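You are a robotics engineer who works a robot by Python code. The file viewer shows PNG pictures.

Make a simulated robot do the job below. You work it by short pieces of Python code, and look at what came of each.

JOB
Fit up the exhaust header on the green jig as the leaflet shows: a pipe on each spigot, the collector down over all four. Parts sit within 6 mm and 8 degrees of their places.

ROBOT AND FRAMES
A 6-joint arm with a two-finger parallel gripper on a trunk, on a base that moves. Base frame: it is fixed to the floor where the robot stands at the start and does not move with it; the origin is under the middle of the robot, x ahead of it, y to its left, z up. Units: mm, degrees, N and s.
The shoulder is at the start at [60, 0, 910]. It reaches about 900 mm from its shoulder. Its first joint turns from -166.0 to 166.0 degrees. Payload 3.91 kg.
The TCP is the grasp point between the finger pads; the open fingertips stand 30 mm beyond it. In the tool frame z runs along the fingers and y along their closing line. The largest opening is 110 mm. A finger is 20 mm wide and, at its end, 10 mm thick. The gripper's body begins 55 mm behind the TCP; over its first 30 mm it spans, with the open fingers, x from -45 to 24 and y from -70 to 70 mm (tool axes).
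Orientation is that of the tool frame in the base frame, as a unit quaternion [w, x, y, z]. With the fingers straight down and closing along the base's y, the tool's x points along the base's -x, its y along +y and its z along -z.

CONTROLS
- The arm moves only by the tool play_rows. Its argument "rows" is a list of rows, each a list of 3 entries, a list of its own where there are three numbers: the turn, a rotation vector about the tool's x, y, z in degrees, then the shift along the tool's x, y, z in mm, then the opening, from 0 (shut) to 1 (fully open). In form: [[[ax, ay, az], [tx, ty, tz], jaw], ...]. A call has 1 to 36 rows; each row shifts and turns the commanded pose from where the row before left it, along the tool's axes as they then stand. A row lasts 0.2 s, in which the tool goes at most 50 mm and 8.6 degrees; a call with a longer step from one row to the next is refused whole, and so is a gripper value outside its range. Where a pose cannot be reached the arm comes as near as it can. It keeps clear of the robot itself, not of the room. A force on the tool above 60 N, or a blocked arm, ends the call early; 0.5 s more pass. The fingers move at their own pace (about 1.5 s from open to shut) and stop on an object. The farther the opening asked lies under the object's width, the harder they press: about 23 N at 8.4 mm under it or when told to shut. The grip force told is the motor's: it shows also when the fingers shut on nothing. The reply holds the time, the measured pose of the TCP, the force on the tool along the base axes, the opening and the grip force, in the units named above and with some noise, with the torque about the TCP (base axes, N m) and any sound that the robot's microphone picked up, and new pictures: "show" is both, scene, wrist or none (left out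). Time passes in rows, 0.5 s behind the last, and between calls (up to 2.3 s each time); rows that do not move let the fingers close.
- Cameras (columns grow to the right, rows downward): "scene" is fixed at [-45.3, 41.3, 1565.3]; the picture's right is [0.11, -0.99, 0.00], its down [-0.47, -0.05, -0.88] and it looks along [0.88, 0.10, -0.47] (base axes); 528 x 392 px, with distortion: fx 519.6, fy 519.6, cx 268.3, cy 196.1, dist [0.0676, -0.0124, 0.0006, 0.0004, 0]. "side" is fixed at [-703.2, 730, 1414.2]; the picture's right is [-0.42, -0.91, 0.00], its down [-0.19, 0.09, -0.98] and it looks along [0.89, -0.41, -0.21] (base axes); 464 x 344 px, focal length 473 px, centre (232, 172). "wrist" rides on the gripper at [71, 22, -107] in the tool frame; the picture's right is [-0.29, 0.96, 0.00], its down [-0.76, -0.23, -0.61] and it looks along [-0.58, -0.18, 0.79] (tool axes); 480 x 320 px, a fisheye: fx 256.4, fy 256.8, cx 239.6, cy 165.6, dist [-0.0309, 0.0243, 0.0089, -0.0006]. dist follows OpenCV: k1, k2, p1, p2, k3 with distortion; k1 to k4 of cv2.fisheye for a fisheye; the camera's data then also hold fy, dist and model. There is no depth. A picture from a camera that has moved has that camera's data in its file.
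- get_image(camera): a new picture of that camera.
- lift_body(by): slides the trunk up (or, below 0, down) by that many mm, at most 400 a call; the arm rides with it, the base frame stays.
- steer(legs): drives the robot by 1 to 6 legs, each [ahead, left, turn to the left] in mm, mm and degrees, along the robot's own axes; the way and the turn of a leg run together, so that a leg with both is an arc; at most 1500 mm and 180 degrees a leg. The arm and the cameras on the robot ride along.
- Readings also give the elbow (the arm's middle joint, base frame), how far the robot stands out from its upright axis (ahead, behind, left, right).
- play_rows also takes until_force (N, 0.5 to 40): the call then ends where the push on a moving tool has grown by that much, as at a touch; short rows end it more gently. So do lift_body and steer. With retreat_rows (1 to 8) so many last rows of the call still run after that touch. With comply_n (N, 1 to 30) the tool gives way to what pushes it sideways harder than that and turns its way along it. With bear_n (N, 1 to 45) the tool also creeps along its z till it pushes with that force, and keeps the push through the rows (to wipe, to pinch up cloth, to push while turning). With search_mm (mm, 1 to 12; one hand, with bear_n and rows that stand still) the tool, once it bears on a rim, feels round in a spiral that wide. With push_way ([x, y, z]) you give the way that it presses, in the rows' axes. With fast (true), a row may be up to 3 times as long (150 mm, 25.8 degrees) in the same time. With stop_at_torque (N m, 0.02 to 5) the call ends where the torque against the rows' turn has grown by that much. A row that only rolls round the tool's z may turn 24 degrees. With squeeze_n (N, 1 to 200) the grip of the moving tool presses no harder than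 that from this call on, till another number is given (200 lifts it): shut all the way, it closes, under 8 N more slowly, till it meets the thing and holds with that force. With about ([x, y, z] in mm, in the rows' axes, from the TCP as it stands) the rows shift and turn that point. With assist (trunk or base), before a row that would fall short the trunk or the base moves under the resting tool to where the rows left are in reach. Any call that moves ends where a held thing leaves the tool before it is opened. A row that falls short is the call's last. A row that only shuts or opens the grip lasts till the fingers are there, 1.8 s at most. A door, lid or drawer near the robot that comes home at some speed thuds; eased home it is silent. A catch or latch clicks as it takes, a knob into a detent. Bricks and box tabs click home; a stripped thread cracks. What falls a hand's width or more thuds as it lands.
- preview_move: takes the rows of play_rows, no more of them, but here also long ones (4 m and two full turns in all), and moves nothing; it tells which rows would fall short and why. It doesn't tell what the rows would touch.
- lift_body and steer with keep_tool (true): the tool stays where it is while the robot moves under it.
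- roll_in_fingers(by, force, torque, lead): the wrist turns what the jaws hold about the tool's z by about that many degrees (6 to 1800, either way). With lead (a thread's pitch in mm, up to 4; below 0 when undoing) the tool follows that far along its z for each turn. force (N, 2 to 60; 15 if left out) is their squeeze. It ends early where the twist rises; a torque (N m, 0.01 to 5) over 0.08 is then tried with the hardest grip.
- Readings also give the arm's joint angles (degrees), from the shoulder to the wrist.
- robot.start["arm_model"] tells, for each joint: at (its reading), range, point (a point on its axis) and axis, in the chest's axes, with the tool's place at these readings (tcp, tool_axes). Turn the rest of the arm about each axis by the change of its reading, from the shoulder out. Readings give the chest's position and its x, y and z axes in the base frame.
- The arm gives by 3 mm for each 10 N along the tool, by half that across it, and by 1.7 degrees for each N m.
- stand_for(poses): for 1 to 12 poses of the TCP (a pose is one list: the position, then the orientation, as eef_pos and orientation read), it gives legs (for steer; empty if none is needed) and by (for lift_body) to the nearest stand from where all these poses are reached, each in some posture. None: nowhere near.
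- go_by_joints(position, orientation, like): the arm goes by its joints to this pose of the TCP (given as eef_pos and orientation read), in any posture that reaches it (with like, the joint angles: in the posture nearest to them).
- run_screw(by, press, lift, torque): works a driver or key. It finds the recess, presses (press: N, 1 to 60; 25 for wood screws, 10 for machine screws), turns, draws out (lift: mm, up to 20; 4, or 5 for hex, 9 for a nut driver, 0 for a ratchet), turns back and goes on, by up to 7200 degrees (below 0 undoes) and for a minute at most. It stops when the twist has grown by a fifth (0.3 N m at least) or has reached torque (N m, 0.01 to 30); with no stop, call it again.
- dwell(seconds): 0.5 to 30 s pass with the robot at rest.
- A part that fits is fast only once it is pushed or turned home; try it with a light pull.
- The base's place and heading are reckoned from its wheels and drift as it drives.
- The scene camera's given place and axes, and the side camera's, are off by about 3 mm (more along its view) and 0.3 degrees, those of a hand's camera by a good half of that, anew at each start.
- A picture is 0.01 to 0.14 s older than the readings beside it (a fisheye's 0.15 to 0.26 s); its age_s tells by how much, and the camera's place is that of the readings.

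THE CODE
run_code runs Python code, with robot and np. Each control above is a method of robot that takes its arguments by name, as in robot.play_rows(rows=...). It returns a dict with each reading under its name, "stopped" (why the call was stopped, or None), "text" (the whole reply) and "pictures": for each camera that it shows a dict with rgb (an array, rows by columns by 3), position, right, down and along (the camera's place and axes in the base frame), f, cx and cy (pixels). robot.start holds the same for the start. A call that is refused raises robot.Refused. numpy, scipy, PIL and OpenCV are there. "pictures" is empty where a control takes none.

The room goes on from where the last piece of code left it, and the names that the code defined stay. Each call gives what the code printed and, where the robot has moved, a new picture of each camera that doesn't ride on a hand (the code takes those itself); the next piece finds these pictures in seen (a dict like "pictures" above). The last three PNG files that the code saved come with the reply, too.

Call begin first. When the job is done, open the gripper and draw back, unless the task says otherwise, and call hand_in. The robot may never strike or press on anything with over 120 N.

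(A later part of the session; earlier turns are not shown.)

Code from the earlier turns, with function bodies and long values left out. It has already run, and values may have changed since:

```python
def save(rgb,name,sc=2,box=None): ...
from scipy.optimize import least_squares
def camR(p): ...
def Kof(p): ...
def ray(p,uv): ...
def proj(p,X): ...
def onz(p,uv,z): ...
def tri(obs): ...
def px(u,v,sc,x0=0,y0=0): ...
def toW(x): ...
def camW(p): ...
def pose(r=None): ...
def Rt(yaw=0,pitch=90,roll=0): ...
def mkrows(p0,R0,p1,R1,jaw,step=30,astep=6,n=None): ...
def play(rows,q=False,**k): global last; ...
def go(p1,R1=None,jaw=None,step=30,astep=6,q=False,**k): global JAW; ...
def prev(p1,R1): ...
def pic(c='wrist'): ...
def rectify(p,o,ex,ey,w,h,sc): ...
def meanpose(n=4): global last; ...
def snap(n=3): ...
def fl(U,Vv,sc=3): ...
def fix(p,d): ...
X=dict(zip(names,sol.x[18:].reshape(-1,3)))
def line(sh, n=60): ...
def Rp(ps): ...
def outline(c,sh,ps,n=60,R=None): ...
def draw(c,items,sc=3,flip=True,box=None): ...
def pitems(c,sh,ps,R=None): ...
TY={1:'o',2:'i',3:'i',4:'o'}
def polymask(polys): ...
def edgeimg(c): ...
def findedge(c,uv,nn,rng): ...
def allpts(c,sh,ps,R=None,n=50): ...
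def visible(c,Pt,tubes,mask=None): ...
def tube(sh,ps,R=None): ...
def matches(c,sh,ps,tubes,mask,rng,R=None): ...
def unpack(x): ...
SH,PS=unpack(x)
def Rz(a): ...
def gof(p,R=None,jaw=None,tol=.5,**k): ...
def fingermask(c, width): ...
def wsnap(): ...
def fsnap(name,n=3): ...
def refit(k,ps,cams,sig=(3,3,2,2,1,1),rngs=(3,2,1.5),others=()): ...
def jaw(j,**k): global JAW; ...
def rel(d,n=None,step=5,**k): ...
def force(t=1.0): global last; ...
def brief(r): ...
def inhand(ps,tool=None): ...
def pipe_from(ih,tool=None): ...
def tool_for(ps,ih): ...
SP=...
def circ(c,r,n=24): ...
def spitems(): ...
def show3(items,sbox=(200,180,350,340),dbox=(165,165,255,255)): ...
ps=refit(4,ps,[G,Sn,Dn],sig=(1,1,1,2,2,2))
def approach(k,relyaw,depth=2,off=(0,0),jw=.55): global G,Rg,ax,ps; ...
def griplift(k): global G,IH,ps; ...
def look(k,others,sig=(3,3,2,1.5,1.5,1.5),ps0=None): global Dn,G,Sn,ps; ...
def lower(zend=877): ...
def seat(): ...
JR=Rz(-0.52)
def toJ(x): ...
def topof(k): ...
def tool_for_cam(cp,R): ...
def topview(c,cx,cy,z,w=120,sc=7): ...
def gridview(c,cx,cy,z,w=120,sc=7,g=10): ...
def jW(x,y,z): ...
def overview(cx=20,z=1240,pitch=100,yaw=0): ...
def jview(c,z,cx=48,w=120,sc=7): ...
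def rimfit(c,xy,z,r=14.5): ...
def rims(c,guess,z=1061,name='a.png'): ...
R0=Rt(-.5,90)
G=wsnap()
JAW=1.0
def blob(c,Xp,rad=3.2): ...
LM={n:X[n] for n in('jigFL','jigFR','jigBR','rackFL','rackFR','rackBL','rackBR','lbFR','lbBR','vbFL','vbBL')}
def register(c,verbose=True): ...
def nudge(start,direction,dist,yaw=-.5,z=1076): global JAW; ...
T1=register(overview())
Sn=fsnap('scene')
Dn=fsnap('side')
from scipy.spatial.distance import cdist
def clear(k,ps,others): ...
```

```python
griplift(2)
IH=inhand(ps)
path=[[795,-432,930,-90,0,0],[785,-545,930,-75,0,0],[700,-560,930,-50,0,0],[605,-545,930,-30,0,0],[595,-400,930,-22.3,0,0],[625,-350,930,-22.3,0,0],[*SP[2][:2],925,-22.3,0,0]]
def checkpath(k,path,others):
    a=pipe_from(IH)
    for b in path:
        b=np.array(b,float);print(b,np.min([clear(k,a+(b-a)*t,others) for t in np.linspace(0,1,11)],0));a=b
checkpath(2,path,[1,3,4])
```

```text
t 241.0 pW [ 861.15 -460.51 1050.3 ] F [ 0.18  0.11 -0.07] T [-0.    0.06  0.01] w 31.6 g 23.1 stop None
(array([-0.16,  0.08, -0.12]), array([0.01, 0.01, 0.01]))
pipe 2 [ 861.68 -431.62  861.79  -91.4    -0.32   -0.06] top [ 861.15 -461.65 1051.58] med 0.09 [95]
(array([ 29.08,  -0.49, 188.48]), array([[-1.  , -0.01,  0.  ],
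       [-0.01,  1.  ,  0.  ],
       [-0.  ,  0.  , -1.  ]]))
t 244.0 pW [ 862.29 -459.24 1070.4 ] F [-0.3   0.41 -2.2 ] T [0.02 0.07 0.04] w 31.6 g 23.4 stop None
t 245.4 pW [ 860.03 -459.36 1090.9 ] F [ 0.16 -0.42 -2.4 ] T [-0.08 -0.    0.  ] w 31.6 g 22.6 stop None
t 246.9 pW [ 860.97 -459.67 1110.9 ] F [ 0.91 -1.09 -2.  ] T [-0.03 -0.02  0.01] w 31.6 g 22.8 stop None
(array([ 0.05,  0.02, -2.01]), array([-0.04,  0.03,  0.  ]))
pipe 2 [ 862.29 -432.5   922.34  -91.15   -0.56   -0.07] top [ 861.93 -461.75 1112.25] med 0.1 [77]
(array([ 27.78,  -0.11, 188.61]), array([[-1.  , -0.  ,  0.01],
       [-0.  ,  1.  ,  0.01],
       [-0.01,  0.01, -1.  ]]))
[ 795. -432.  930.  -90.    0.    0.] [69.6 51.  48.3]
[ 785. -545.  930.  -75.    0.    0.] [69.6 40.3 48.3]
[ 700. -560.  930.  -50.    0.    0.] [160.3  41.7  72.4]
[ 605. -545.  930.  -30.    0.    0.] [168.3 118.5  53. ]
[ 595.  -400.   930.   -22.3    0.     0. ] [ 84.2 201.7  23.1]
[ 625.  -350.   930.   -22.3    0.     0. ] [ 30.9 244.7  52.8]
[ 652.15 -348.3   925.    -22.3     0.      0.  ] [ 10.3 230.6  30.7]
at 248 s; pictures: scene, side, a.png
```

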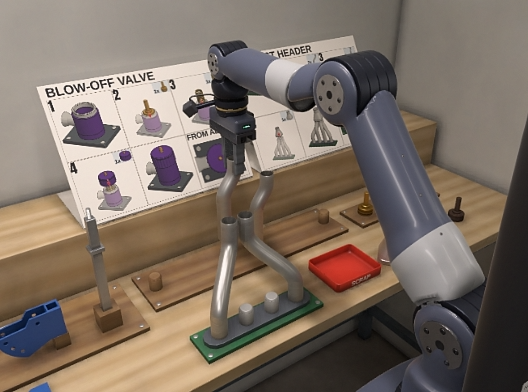

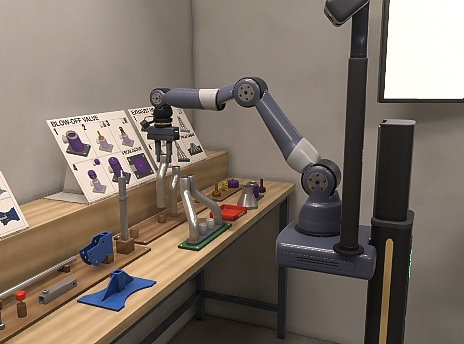

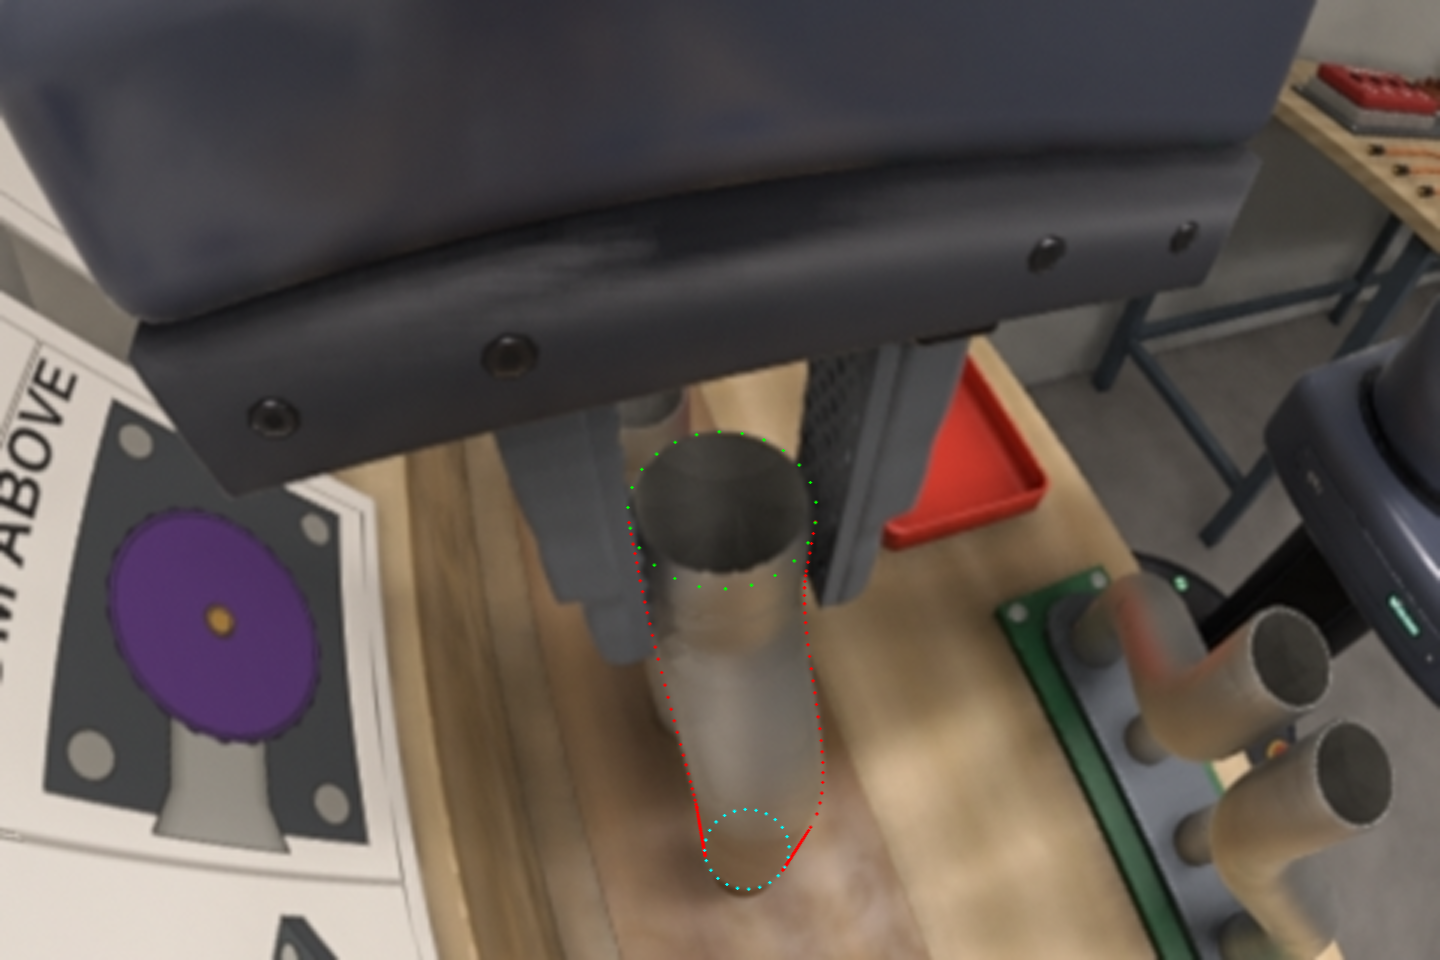

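```python
for b in path: 
    r=go(*tool_for(b,IH),step=20,q=True)
    assert not r['stopped']
go(*tool_for([*SP[2][:2],911,-22.3,0,0],IH),step=4,until_force=3)
def look(k,others,sig=(3,3,2,1.5,1.5,1.5),ps0=None):
    global G,Sn,Dn,ps
    G=register(wsnap());Sn=fsnap('scene');Dn=fsnap('side')
    if ps0 is None: ps0=pipe_from(IH)
    print('pred',ps0)
    ps=refit(k,ps0,[G,Sn,Dn],sig=sig,others=others)
    print('foot-spigot',ps[:3]-SP[k],'top in jig',toJ(tube(SH[TY[k]],ps)[0][-1]))
    show3(lambda c:pitems(c,SH[TY[k]],ps)+spitems(),sbox=(180,190,330,340),dbox=(160,165,250,255))
look(2,[1,4])
```

```text
t 261.3 pW [ 678.99 -356.9  1099.6 ] F [-0.37  0.33 -2.1 ] T [-0.03 -0.06  0.02] w 31.6 g 22.8 stop None
reg [-1.19  0.4   1.96] [ 0.01 -0.01 -0.14] {'jigFR': [-0.2, 0.3], 'rackFL': [0.1, -0.2], 'rackBL': [-0.1, -0.4], 'lbFR': [-0.2, -0.3], 'lbBR': [0.2, 0.0], 'jigBL': [0.2, 0.0]}
pred [ 653.08 -346.04  911.04  -22.2    -0.35   -0.24]
pipe 2 [ 651.11 -345.89  910.6   -22.77    0.23   -0.12] top [ 680.63 -357.86 1100.09] med 0.22 [92, 114, 109]
foot-spigot [-1.04  2.41  6.6 ] top in jig [ 28.57  20.75 196.09]
at 262 s; pictures: scene, side, a.png, b.png
```

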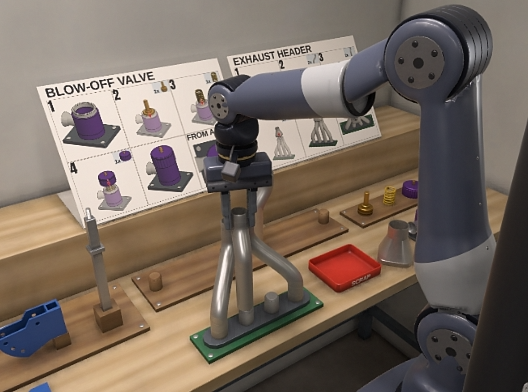

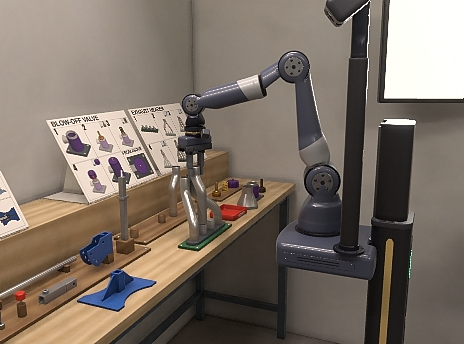

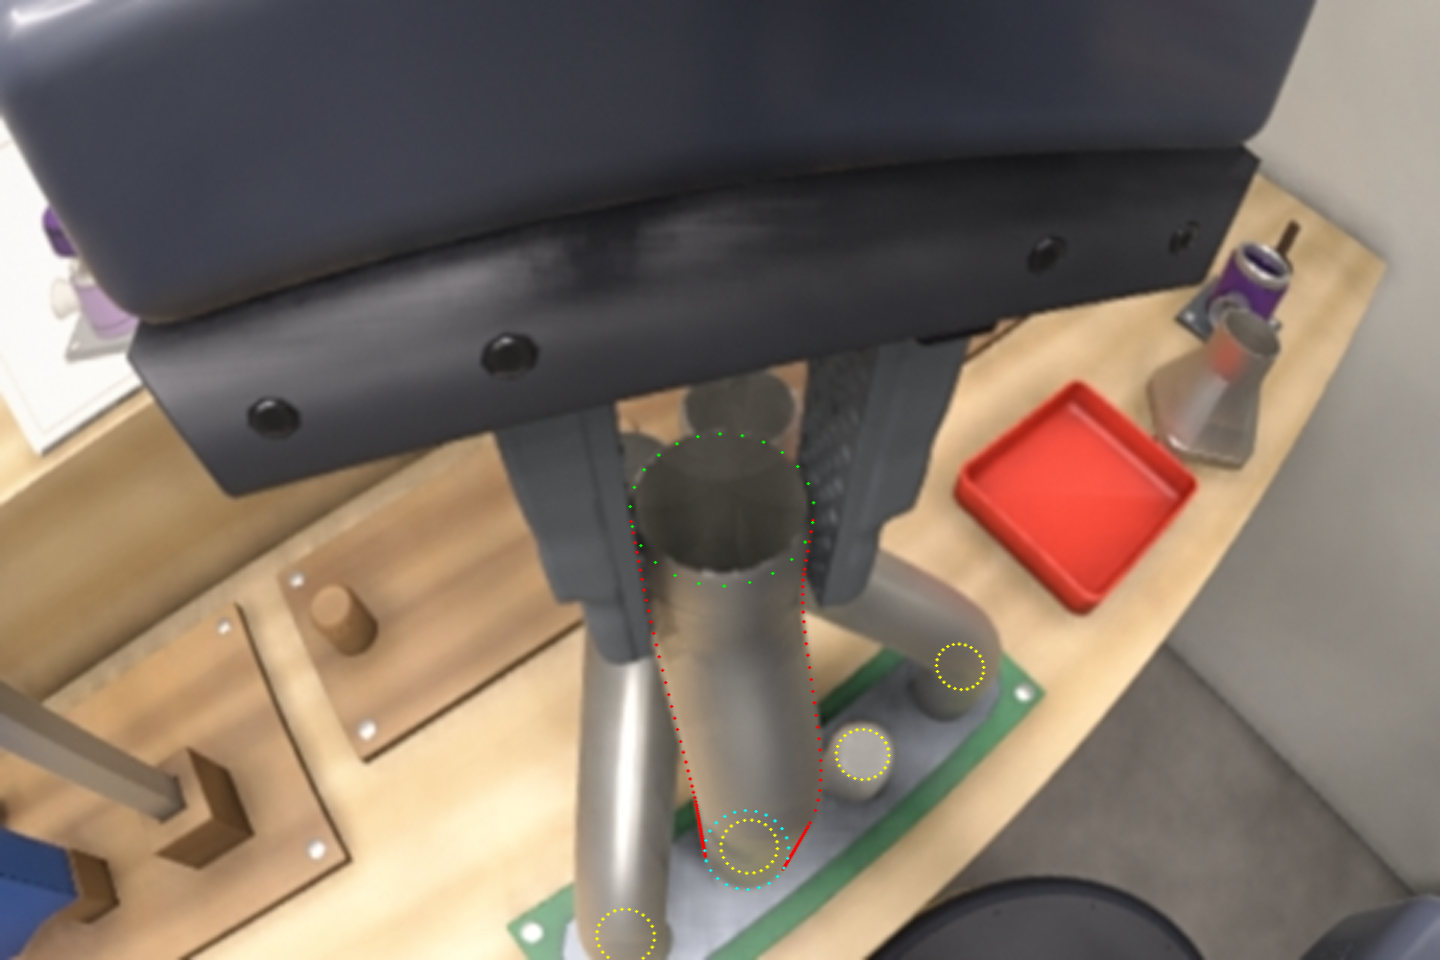

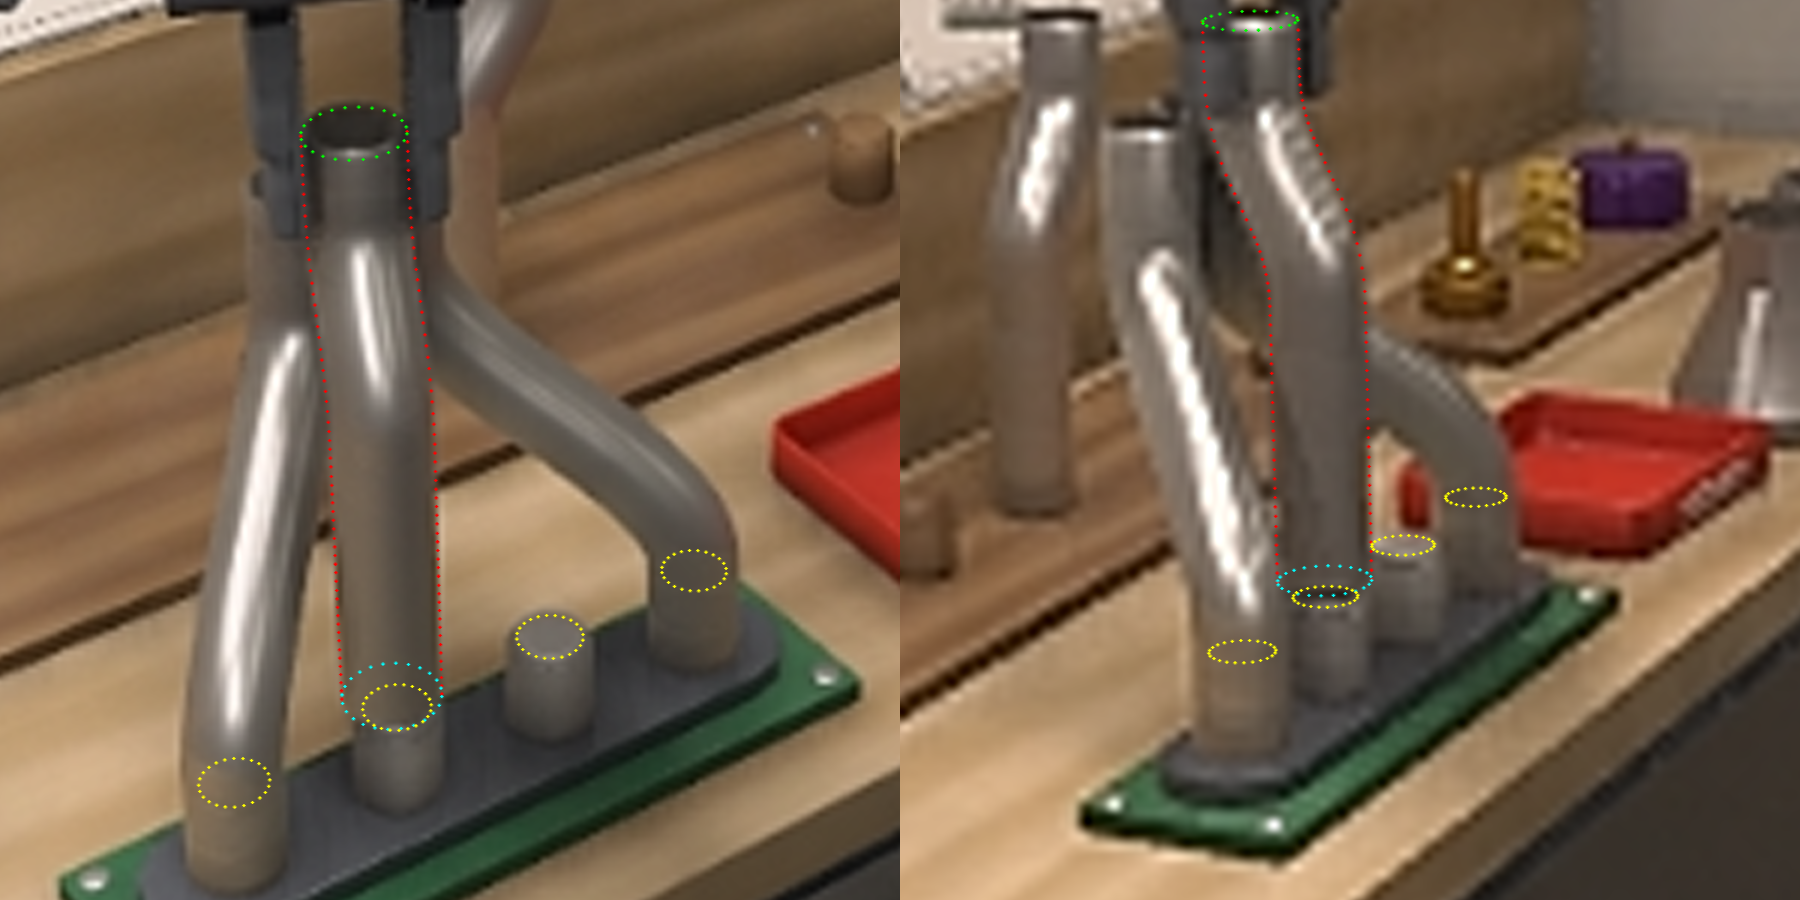

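```python
IH=inhand(ps)
rel([.8,-2.0,-3],n=2,q=True)
look(2,[1,4]);IH=inhand(ps)
e=(SP[2]-ps[:3])*[1,1,0]
if np.linalg.norm(e)>1: rel(e*.6,n=1,q=True)
if lower(): seat()
look(2,[1,4])
```

```text
reg [-0.1   1.48  1.54] [ 0.02  0.05 -0.05] {'jigFR': [-0.1, 0.2], 'rackFL': [0.1, -0.3], 'rackBL': [-0.0, -0.3], 'lbFR': [-0.2, -0.0], 'lbBR': [0.2, 0.0], 'jigBL': [0.2, -0.0]}
pred [ 651.3  -346.73  908.9   -22.77    0.23   -0.12]
pipe 2 [ 651.14 -347.89  908.92  -22.48    0.29   -0.12] top [ 680.9  -359.78 1098.38] med 0.16 [91, 117, 110]
foot-spigot [-1.01  0.41  4.92] top in jig [ 28.86  18.83 194.38]
[ 652.45 -350.01  901.92  -22.48    0.29   -0.12] [-0.07  0.09 -1.85] [ 0.01 -0.05 -0.01]
[ 652.26 -350.97  896.19  -22.48    0.42   -0.21] [-0.18 -0.15 -2.  ] [-0.06  0.03 -0.01]
[ 652.25 -351.58  889.12  -22.48    0.29   -0.12] [-0.   -0.18 -2.35] [-0.05 -0.01  0.03]
[ 651.99 -350.67  884.42  -22.48    0.29   -0.12] [-0.01 -0.26 -1.87] [-0.04 -0.04  0.  ]
[ 652.25 -350.24  878.62  -22.48    0.29   -0.12] [-0.36 -0.37 -2.61] [-0.04  0.01 -0.06]
[ 651.99 -349.19  877.72  -22.48    0.29   -0.12] [-0.09  0.15 -2.37] [-0.01 -0.01  0.  ]
[ 652.05 -349.6   875.68  -22.48    0.4    -0.1 ] [-0.3  -0.13 -2.44] [ 0.04 -0.01 -0.02]
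[ 652.37 -350.3   875.38  -22.48    0.4    -0.1 ] [-0.2  -0.1  -1.87] [-0.    0.03  0.04]
[ 650.74 -350.31  874.08  -22.48    0.4    -0.1 ] [-0.18  0.17 -1.95] [ 0.01 -0.01  0.  ]
[ 651.97 -349.4   871.58  -22.48    0.4    -0.1 ] [-0.07  0.43 -2.03] [ 0.01  0.03 -0.02]
[ 651.97 -349.4   871.58  -22.48    0.4    -0.1 ] [-0.48  0.16 -2.1 ] [0.01 0.01 0.03]
[ 650.72 -348.64  870.79  -22.48    0.42   -0.21] [-0.53 -0.41 -1.76] [-0.06  0.   -0.01]
[ 651.28 -348.75  870.72  -22.59    0.29   -0.12] [-0.03 -0.24  1.44] [-0.05  0.03 -0.03]
[ 651.41 -348.5   870.71  -22.59    0.27   -0.01] [-0.05 -0.48  3.45] [-0.01  0.05  0.01]
(array([0.08, 0.1 , 1.22]), array([-0.  ,  0.01, -0.01]))
reg [-0.13  0.23  1.29] [ 0.   -0.02 -0.07] {'jigFR': [-0.1, 0.3], 'rackFL': [0.0, -0.2], 'rackBL': [-0.1, -0.5], 'lbFR': [-0.2, -0.1], 'lbBR': [-0.1, 0.2], 'jigBL': [0.3, -0.1]}
pred [ 651.42 -348.64  870.71  -22.59    0.27   -0.01]
pipe 2 [ 652.11 -348.23  871.16  -22.33    0.54   -0.04] top [ 682.59 -360.6  1060.47] med 0.18 [94, 114, 92]
foot-spigot [ -0.04   0.07 -32.84] top in jig [ 30.55  18.03 156.47]
at 284 s; pictures: scene, side, a.png, b.png
```

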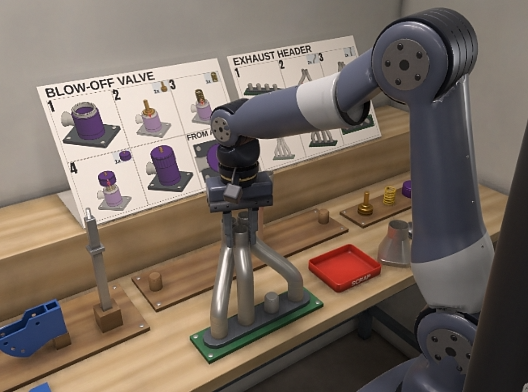

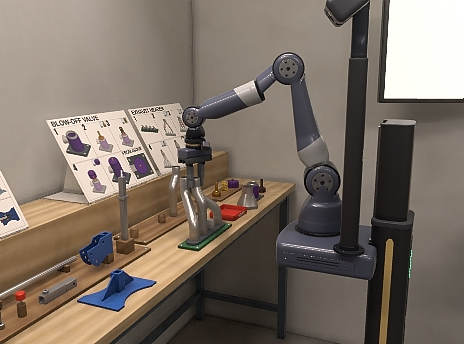

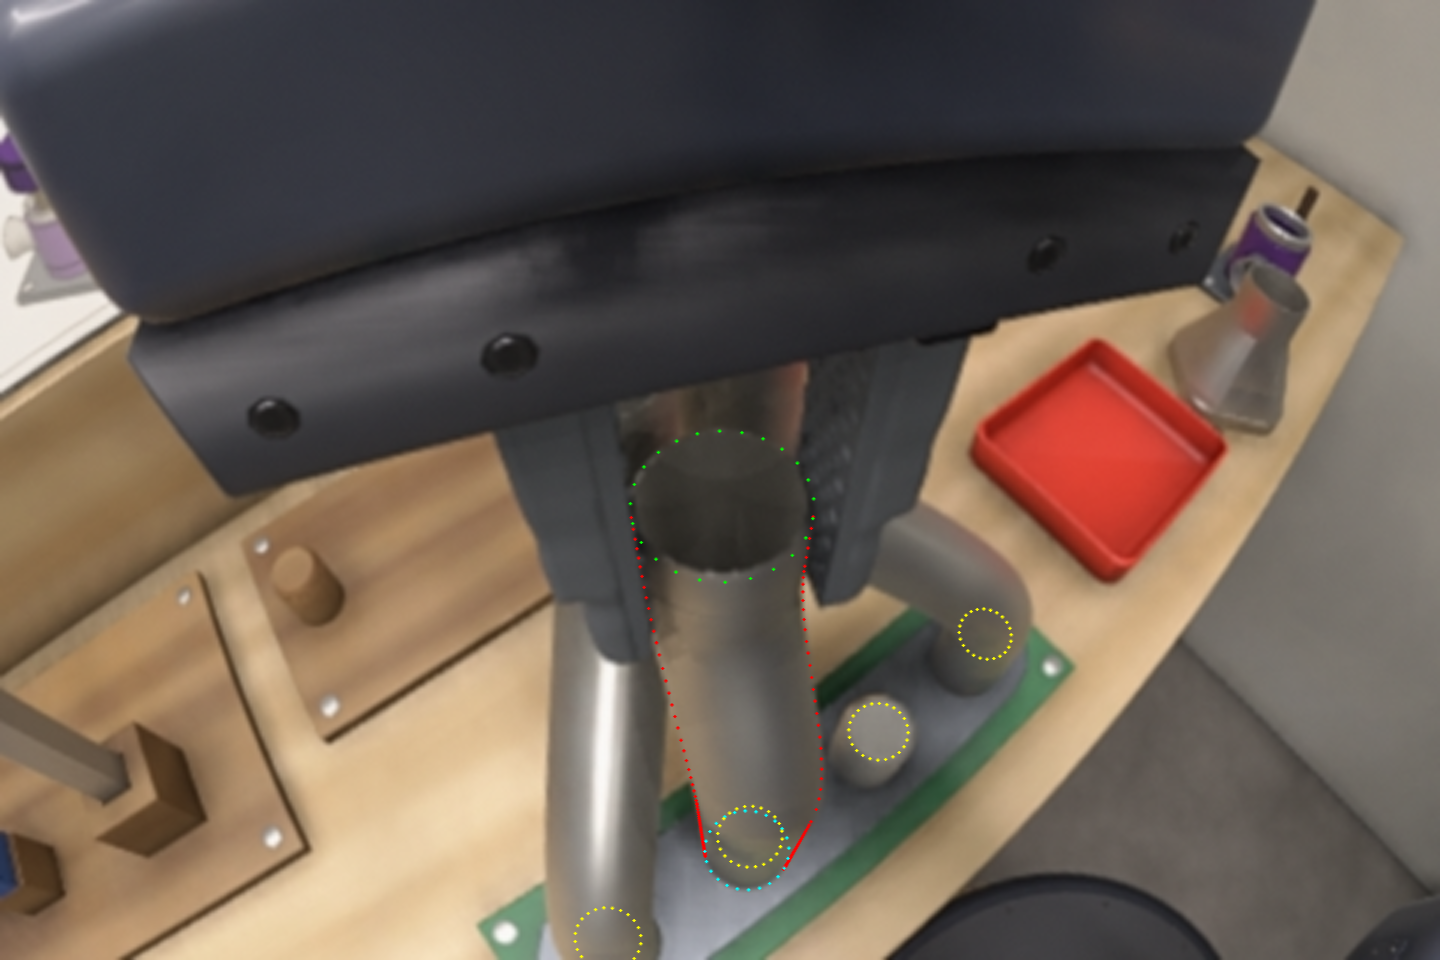

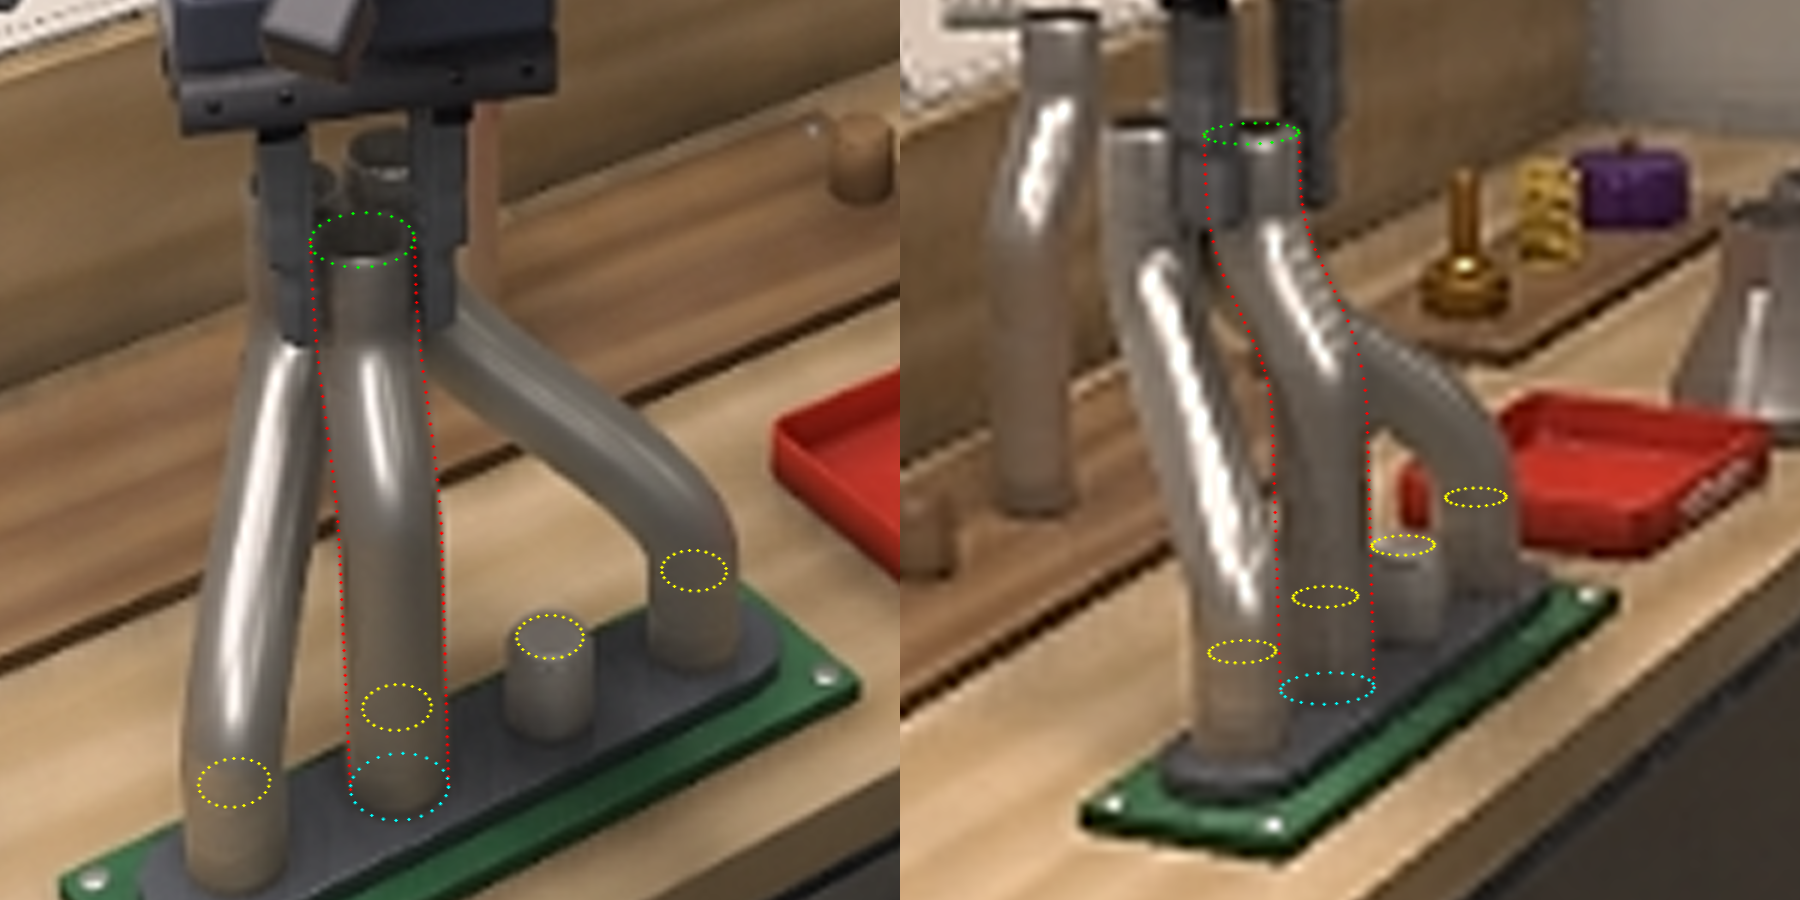

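```python
PS[2]=ps.copy()
jaw(.38)
rel([0,0,55],step=8)
JAW=1.0;jaw(1.0,q=True)
T1=register(overview());RM=rims(T1,{1:(70.4,18),4:(70.9,-19.4),2:(30,18)},name='c.png')
```

```text
t 285.1 pW [ 680.34 -359.74 1059.2 ] F [ 0.08 -0.12  0.16] T [ 0.03 -0.01  0.01] w 41.8 g 0.1 stop None
t 287.0 pW [ 678.81 -360.24 1113.7 ] F [-0.07 -0.07  0.8 ] T [-0.05  0.   -0.01] w 41.8 g 0.1 stop None
t 290.1 pW [ 726.7  -401.35 1121.8 ] F [ 0.31 -0.55 -0.2 ] T [-0.01  0.01  0.02] w 110.1 g 0.0 stop None
reg [ 0.01 -1.15  1.24] [ 0.08  0.13 -0.04] {'jigFR': [-0.6, 0.1], 'jigBR': [-0.6, 0.1], 'rackFR': [0.7, -0.1], 'lbFR': [0.3, -0.0], 'vbFL': [0.4, -0.3], 'vbBL': [0.7, -0.3], 'jigBL': [0.4, -0.0]}
1 [70.56 18.32 13.95]
4 [ 70.84 -18.96  14.28]
2 [28.84 19.18 13.89]
at 291 s; pictures: scene, side, c.png
```

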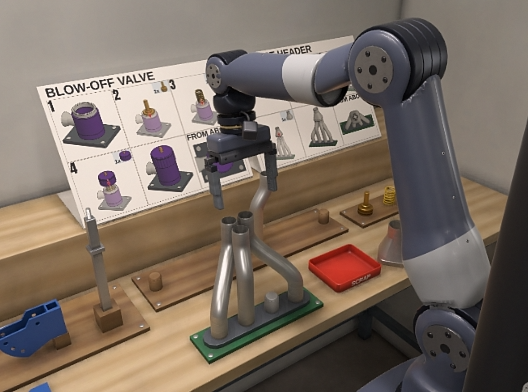

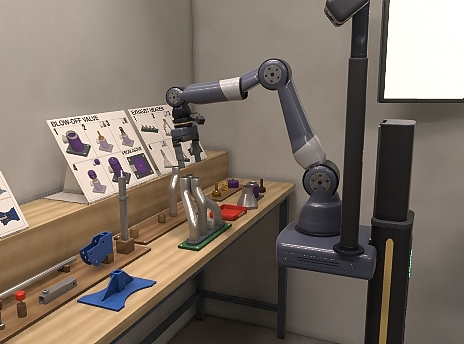

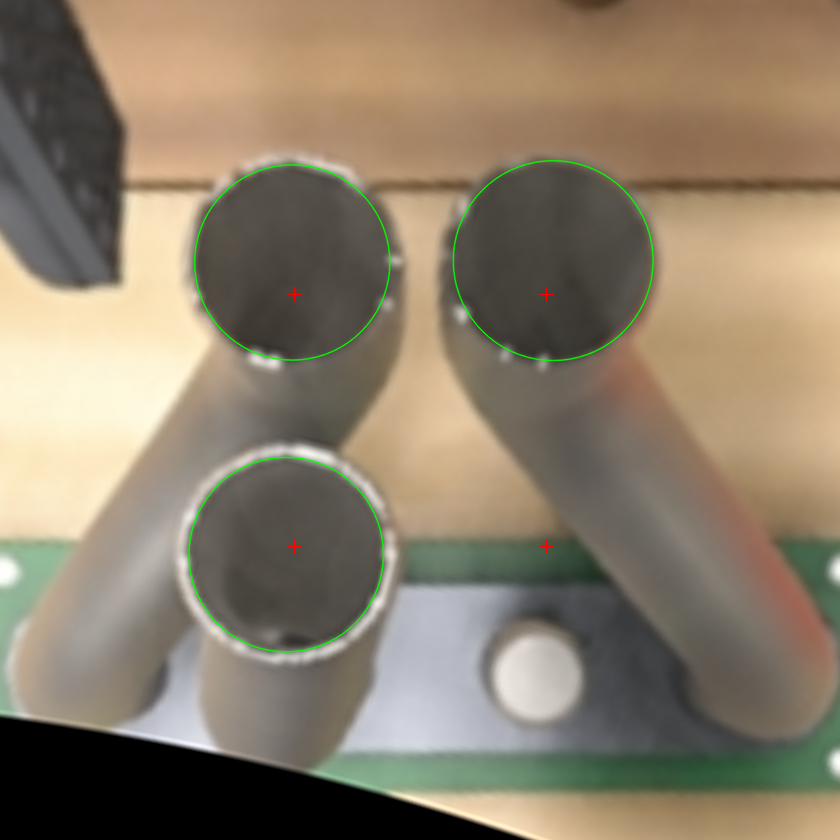

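```python
approach(3,27,depth=-7,off=(3,0))
```

```text
t 294.0 pW [ 855.8  -546.25 1123.2 ] F [-0.3   0.27  0.2 ] T [-0.01 -0.01  0.04] w 60.3 g 0.1 stop None
t 295.3 pW [ 859.45 -542.8  1089.8 ] F [0.05 0.36 0.3 ] T [-0.01 -0.02  0.  ] w 60.3 g 0.1 stop None
pipe 3 [ 862.33 -515.31  861.34  -88.83   -0.32    0.56] top [ 861.09 -545.4  1051.12] med 0.09 [111]
t 297.7 pW [ 859.82 -543.14 1057.4 ] F [ 0.57 -0.11  0.2 ] T [ 0.01  0.01 -0.02] w 60.3 g 0.1 stop None
pipe 3 [ 860.48 -515.03  860.63  -88.91   -0.39    0.48] top [ 859.47 -544.86 1050.45] med 0.12 [115]
top in tool [-1.34 -1.2   6.94]
at 298 s; pictures: scene, side, a.png
```

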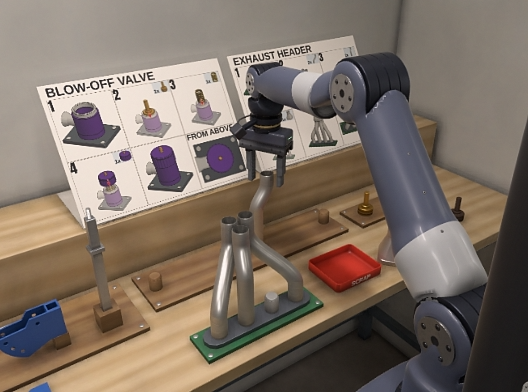

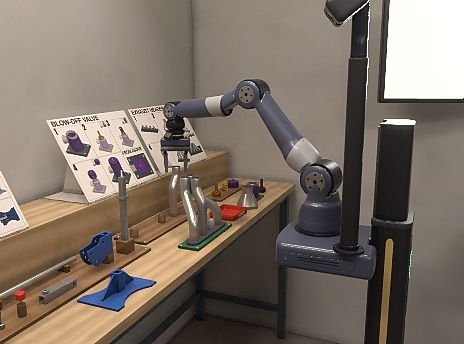

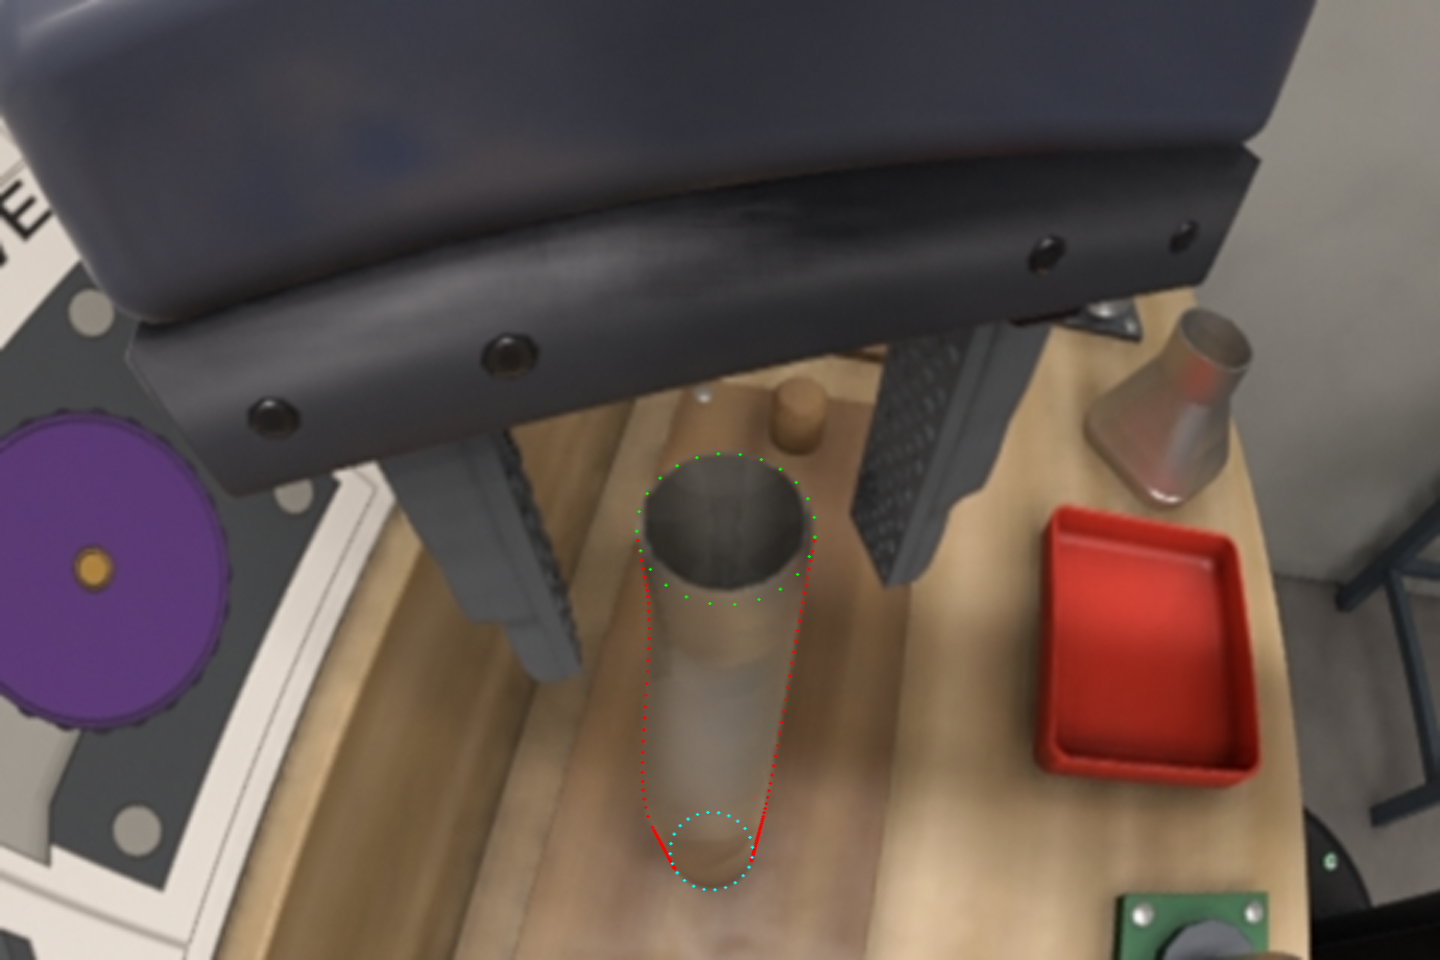

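```python
p,R=pose();rel(R@np.array([1.5,-1,0]),n=1,q=True)
griplift(3)
IH=inhand(ps)
p,R=pose();print('top in tool',R.T@(tube(SH['i'],ps)[0][-1]-p))
path=[[790,-550,930,-70,0,0],[700,-565,930,-40,0,0],[600,-550,930,-10,0,0],[592,-430,930,20.3,0,0],[625,-409,930,20.3,0,0],[*SP[3][:2],925,20.3,0,0]]
checkpath(3,path,[1,2,4])
```

```text
t 301.5 pW [ 858.17 -544.07 1059.2 ] F [ 0.39 -0.34  1.46] T [-0.07 -0.07 -0.02] w 31.2 g 23.3 stop None
(array([ 0.73, -0.67,  2.38]), array([-0.04, -0.04, -0.05]))
pipe 3 [ 861.93 -515.26  860.86  -89.28   -0.2     0.53] top [ 860.57 -545.73 1050.57] med 0.1 [93]
(array([ 24.48,  14.73, 198.41]), array([[-0.89, -0.46,  0.  ],
       [-0.46,  0.89,  0.  ],
       [-0.  ,  0.  , -1.  ]]))
t 304.6 pW [ 856.73 -543.58 1078.7 ] F [-0.14 -0.01 -2.9 ] T [-0.06  0.03  0.01] w 31.2 g 23.5 stop None
t 306.3 pW [ 857.28 -543.27 1097.9 ] F [ 0.32 -0.69 -2.6 ] T [-0.06 -0.   -0.01] w 31.2 g 23.6 stop None
t 308.0 pW [ 858.64 -544.9  1118.1 ] F [-0.22  0.06 -1.3 ] T [-0.02 -0.01 -0.01] w 31.2 g 23.4 stop None
(array([ 0.17, -0.02, -2.22]), array([-0.04, -0.  , -0.02]))
pipe 3 [ 862.07 -513.4   919.93  -89.62    0.45    0.37] top [ 861.07 -546.   1109.29] med 0.14 [82]
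(array([ 26.78,  15.36, 198.13]), array([[-0.89, -0.46, -0.01],
       [-0.46,  0.89,  0.  ],
       [ 0.01,  0.01, -1.  ]]))
top in tool [-2.31  1.19  8.73]
[ 790. -550.  930.  -70.    0.    0.] [167.5 186.3 123.1]
[ 700. -565.  930.  -40.    0.    0.] [165.8 173.   76.9]
[ 600. -550.  930.  -10.    0.    0.] [173.3 167.8  58.2]
[ 592.  -430.   930.    20.3    0.     0. ] [90.5 59.  28.4]
[ 625.  -409.   930.    20.3    0.     0. ] [53.2 23.1 29.3]
[ 651.6 -408.4  925.    20.3    0.     0. ] [30.2  9.8 10.9]
at 310 s; pictures: scene, side, a.png
```

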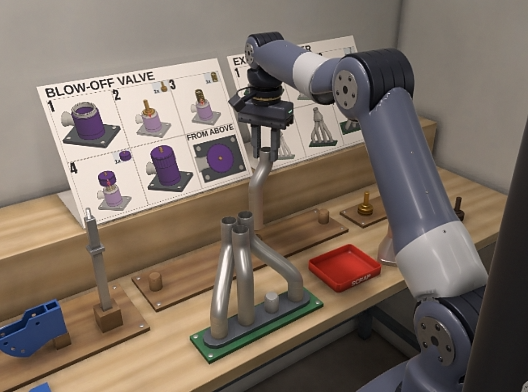

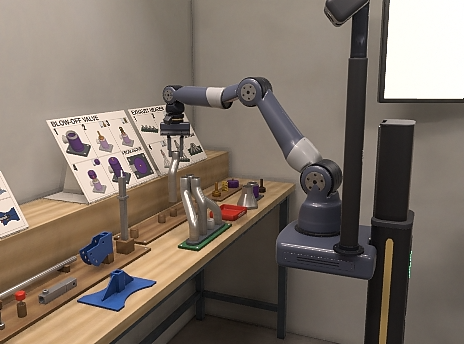

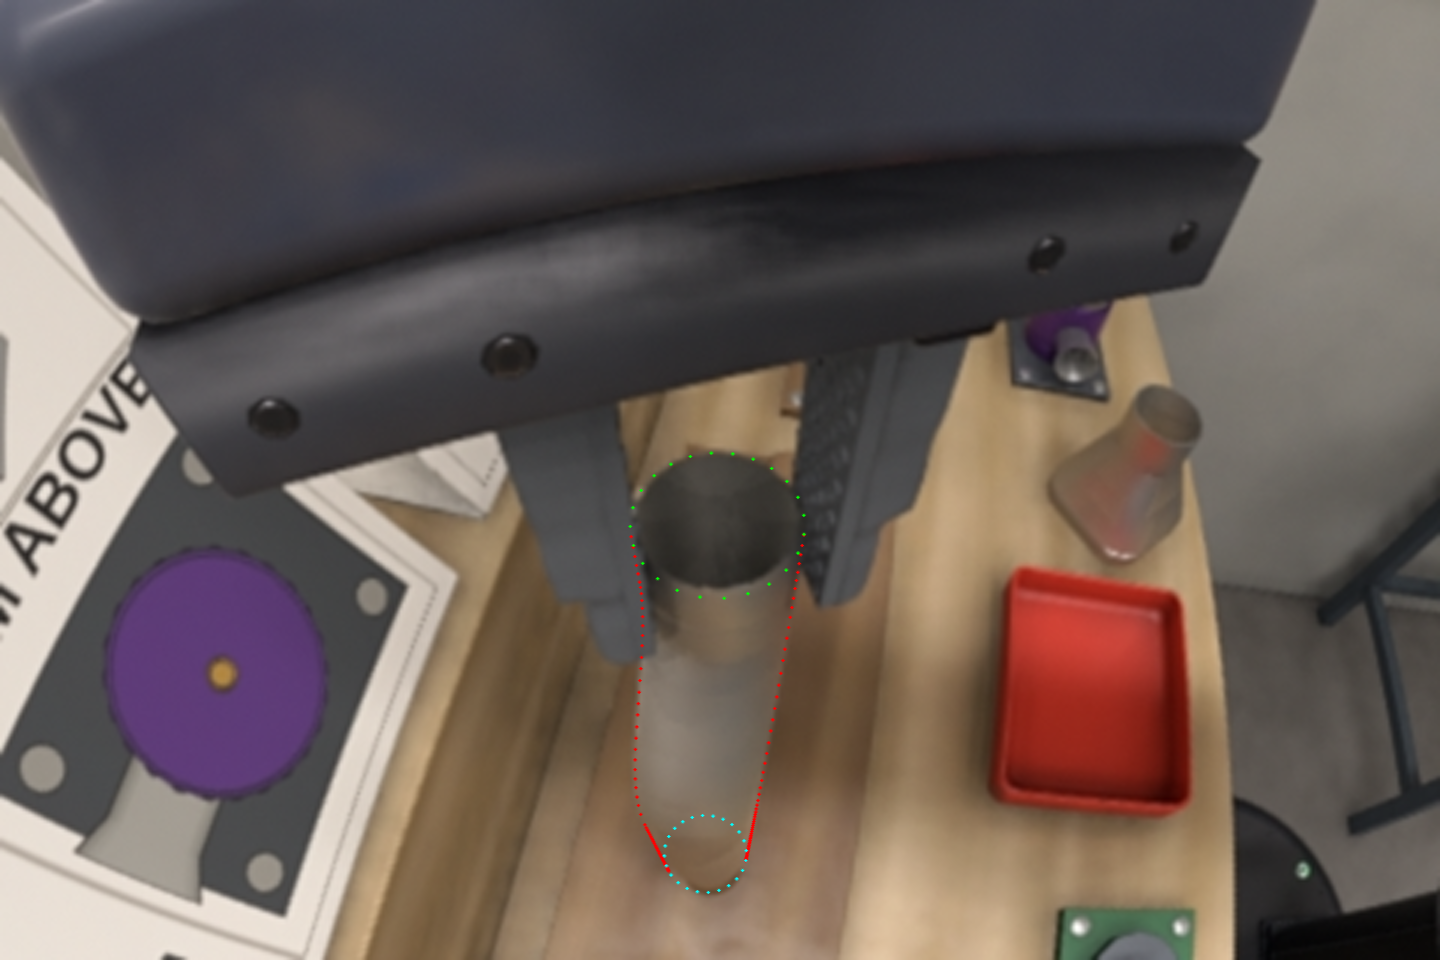

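```python
for b in path: 
    r=go(*tool_for(b,IH),step=20,q=True)
    assert not r['stopped']
go(*tool_for([*SP[3][:2],911,20.3,0,0],IH),step=4,until_force=3)
look(3,[1,2,4])
```

```text
t 319.4 pW [ 680.59 -399.66 1106.5 ] F [-0.36  0.19 -1.9 ] T [ 0.   -0.04  0.01] w 31.2 g 23.5 stop None
reg [ 0.31 -1.37  1.16] [-0.   -0.01  0.03] {'jigFL': [0.1, 0.3], 'jigBR': [-0.4, -0.4], 'rackFR': [0.3, -0.0], 'rackBR': [0.3, 0.2]}
pred [ 651.92 -407.18  908.18   20.13   -0.01    0.18]
pipe 3 [ 656.04 -404.41  908.43   18.31   -0.74    0.27] top [ 683.52 -396.24 1098.43] med 0.2 [96, 108, 81]
foot-spigot [4.44 3.99 4.43] top in jig [ 31.8  -17.61 194.43]
at 320 s; pictures: scene, side, a.png, b.png
```

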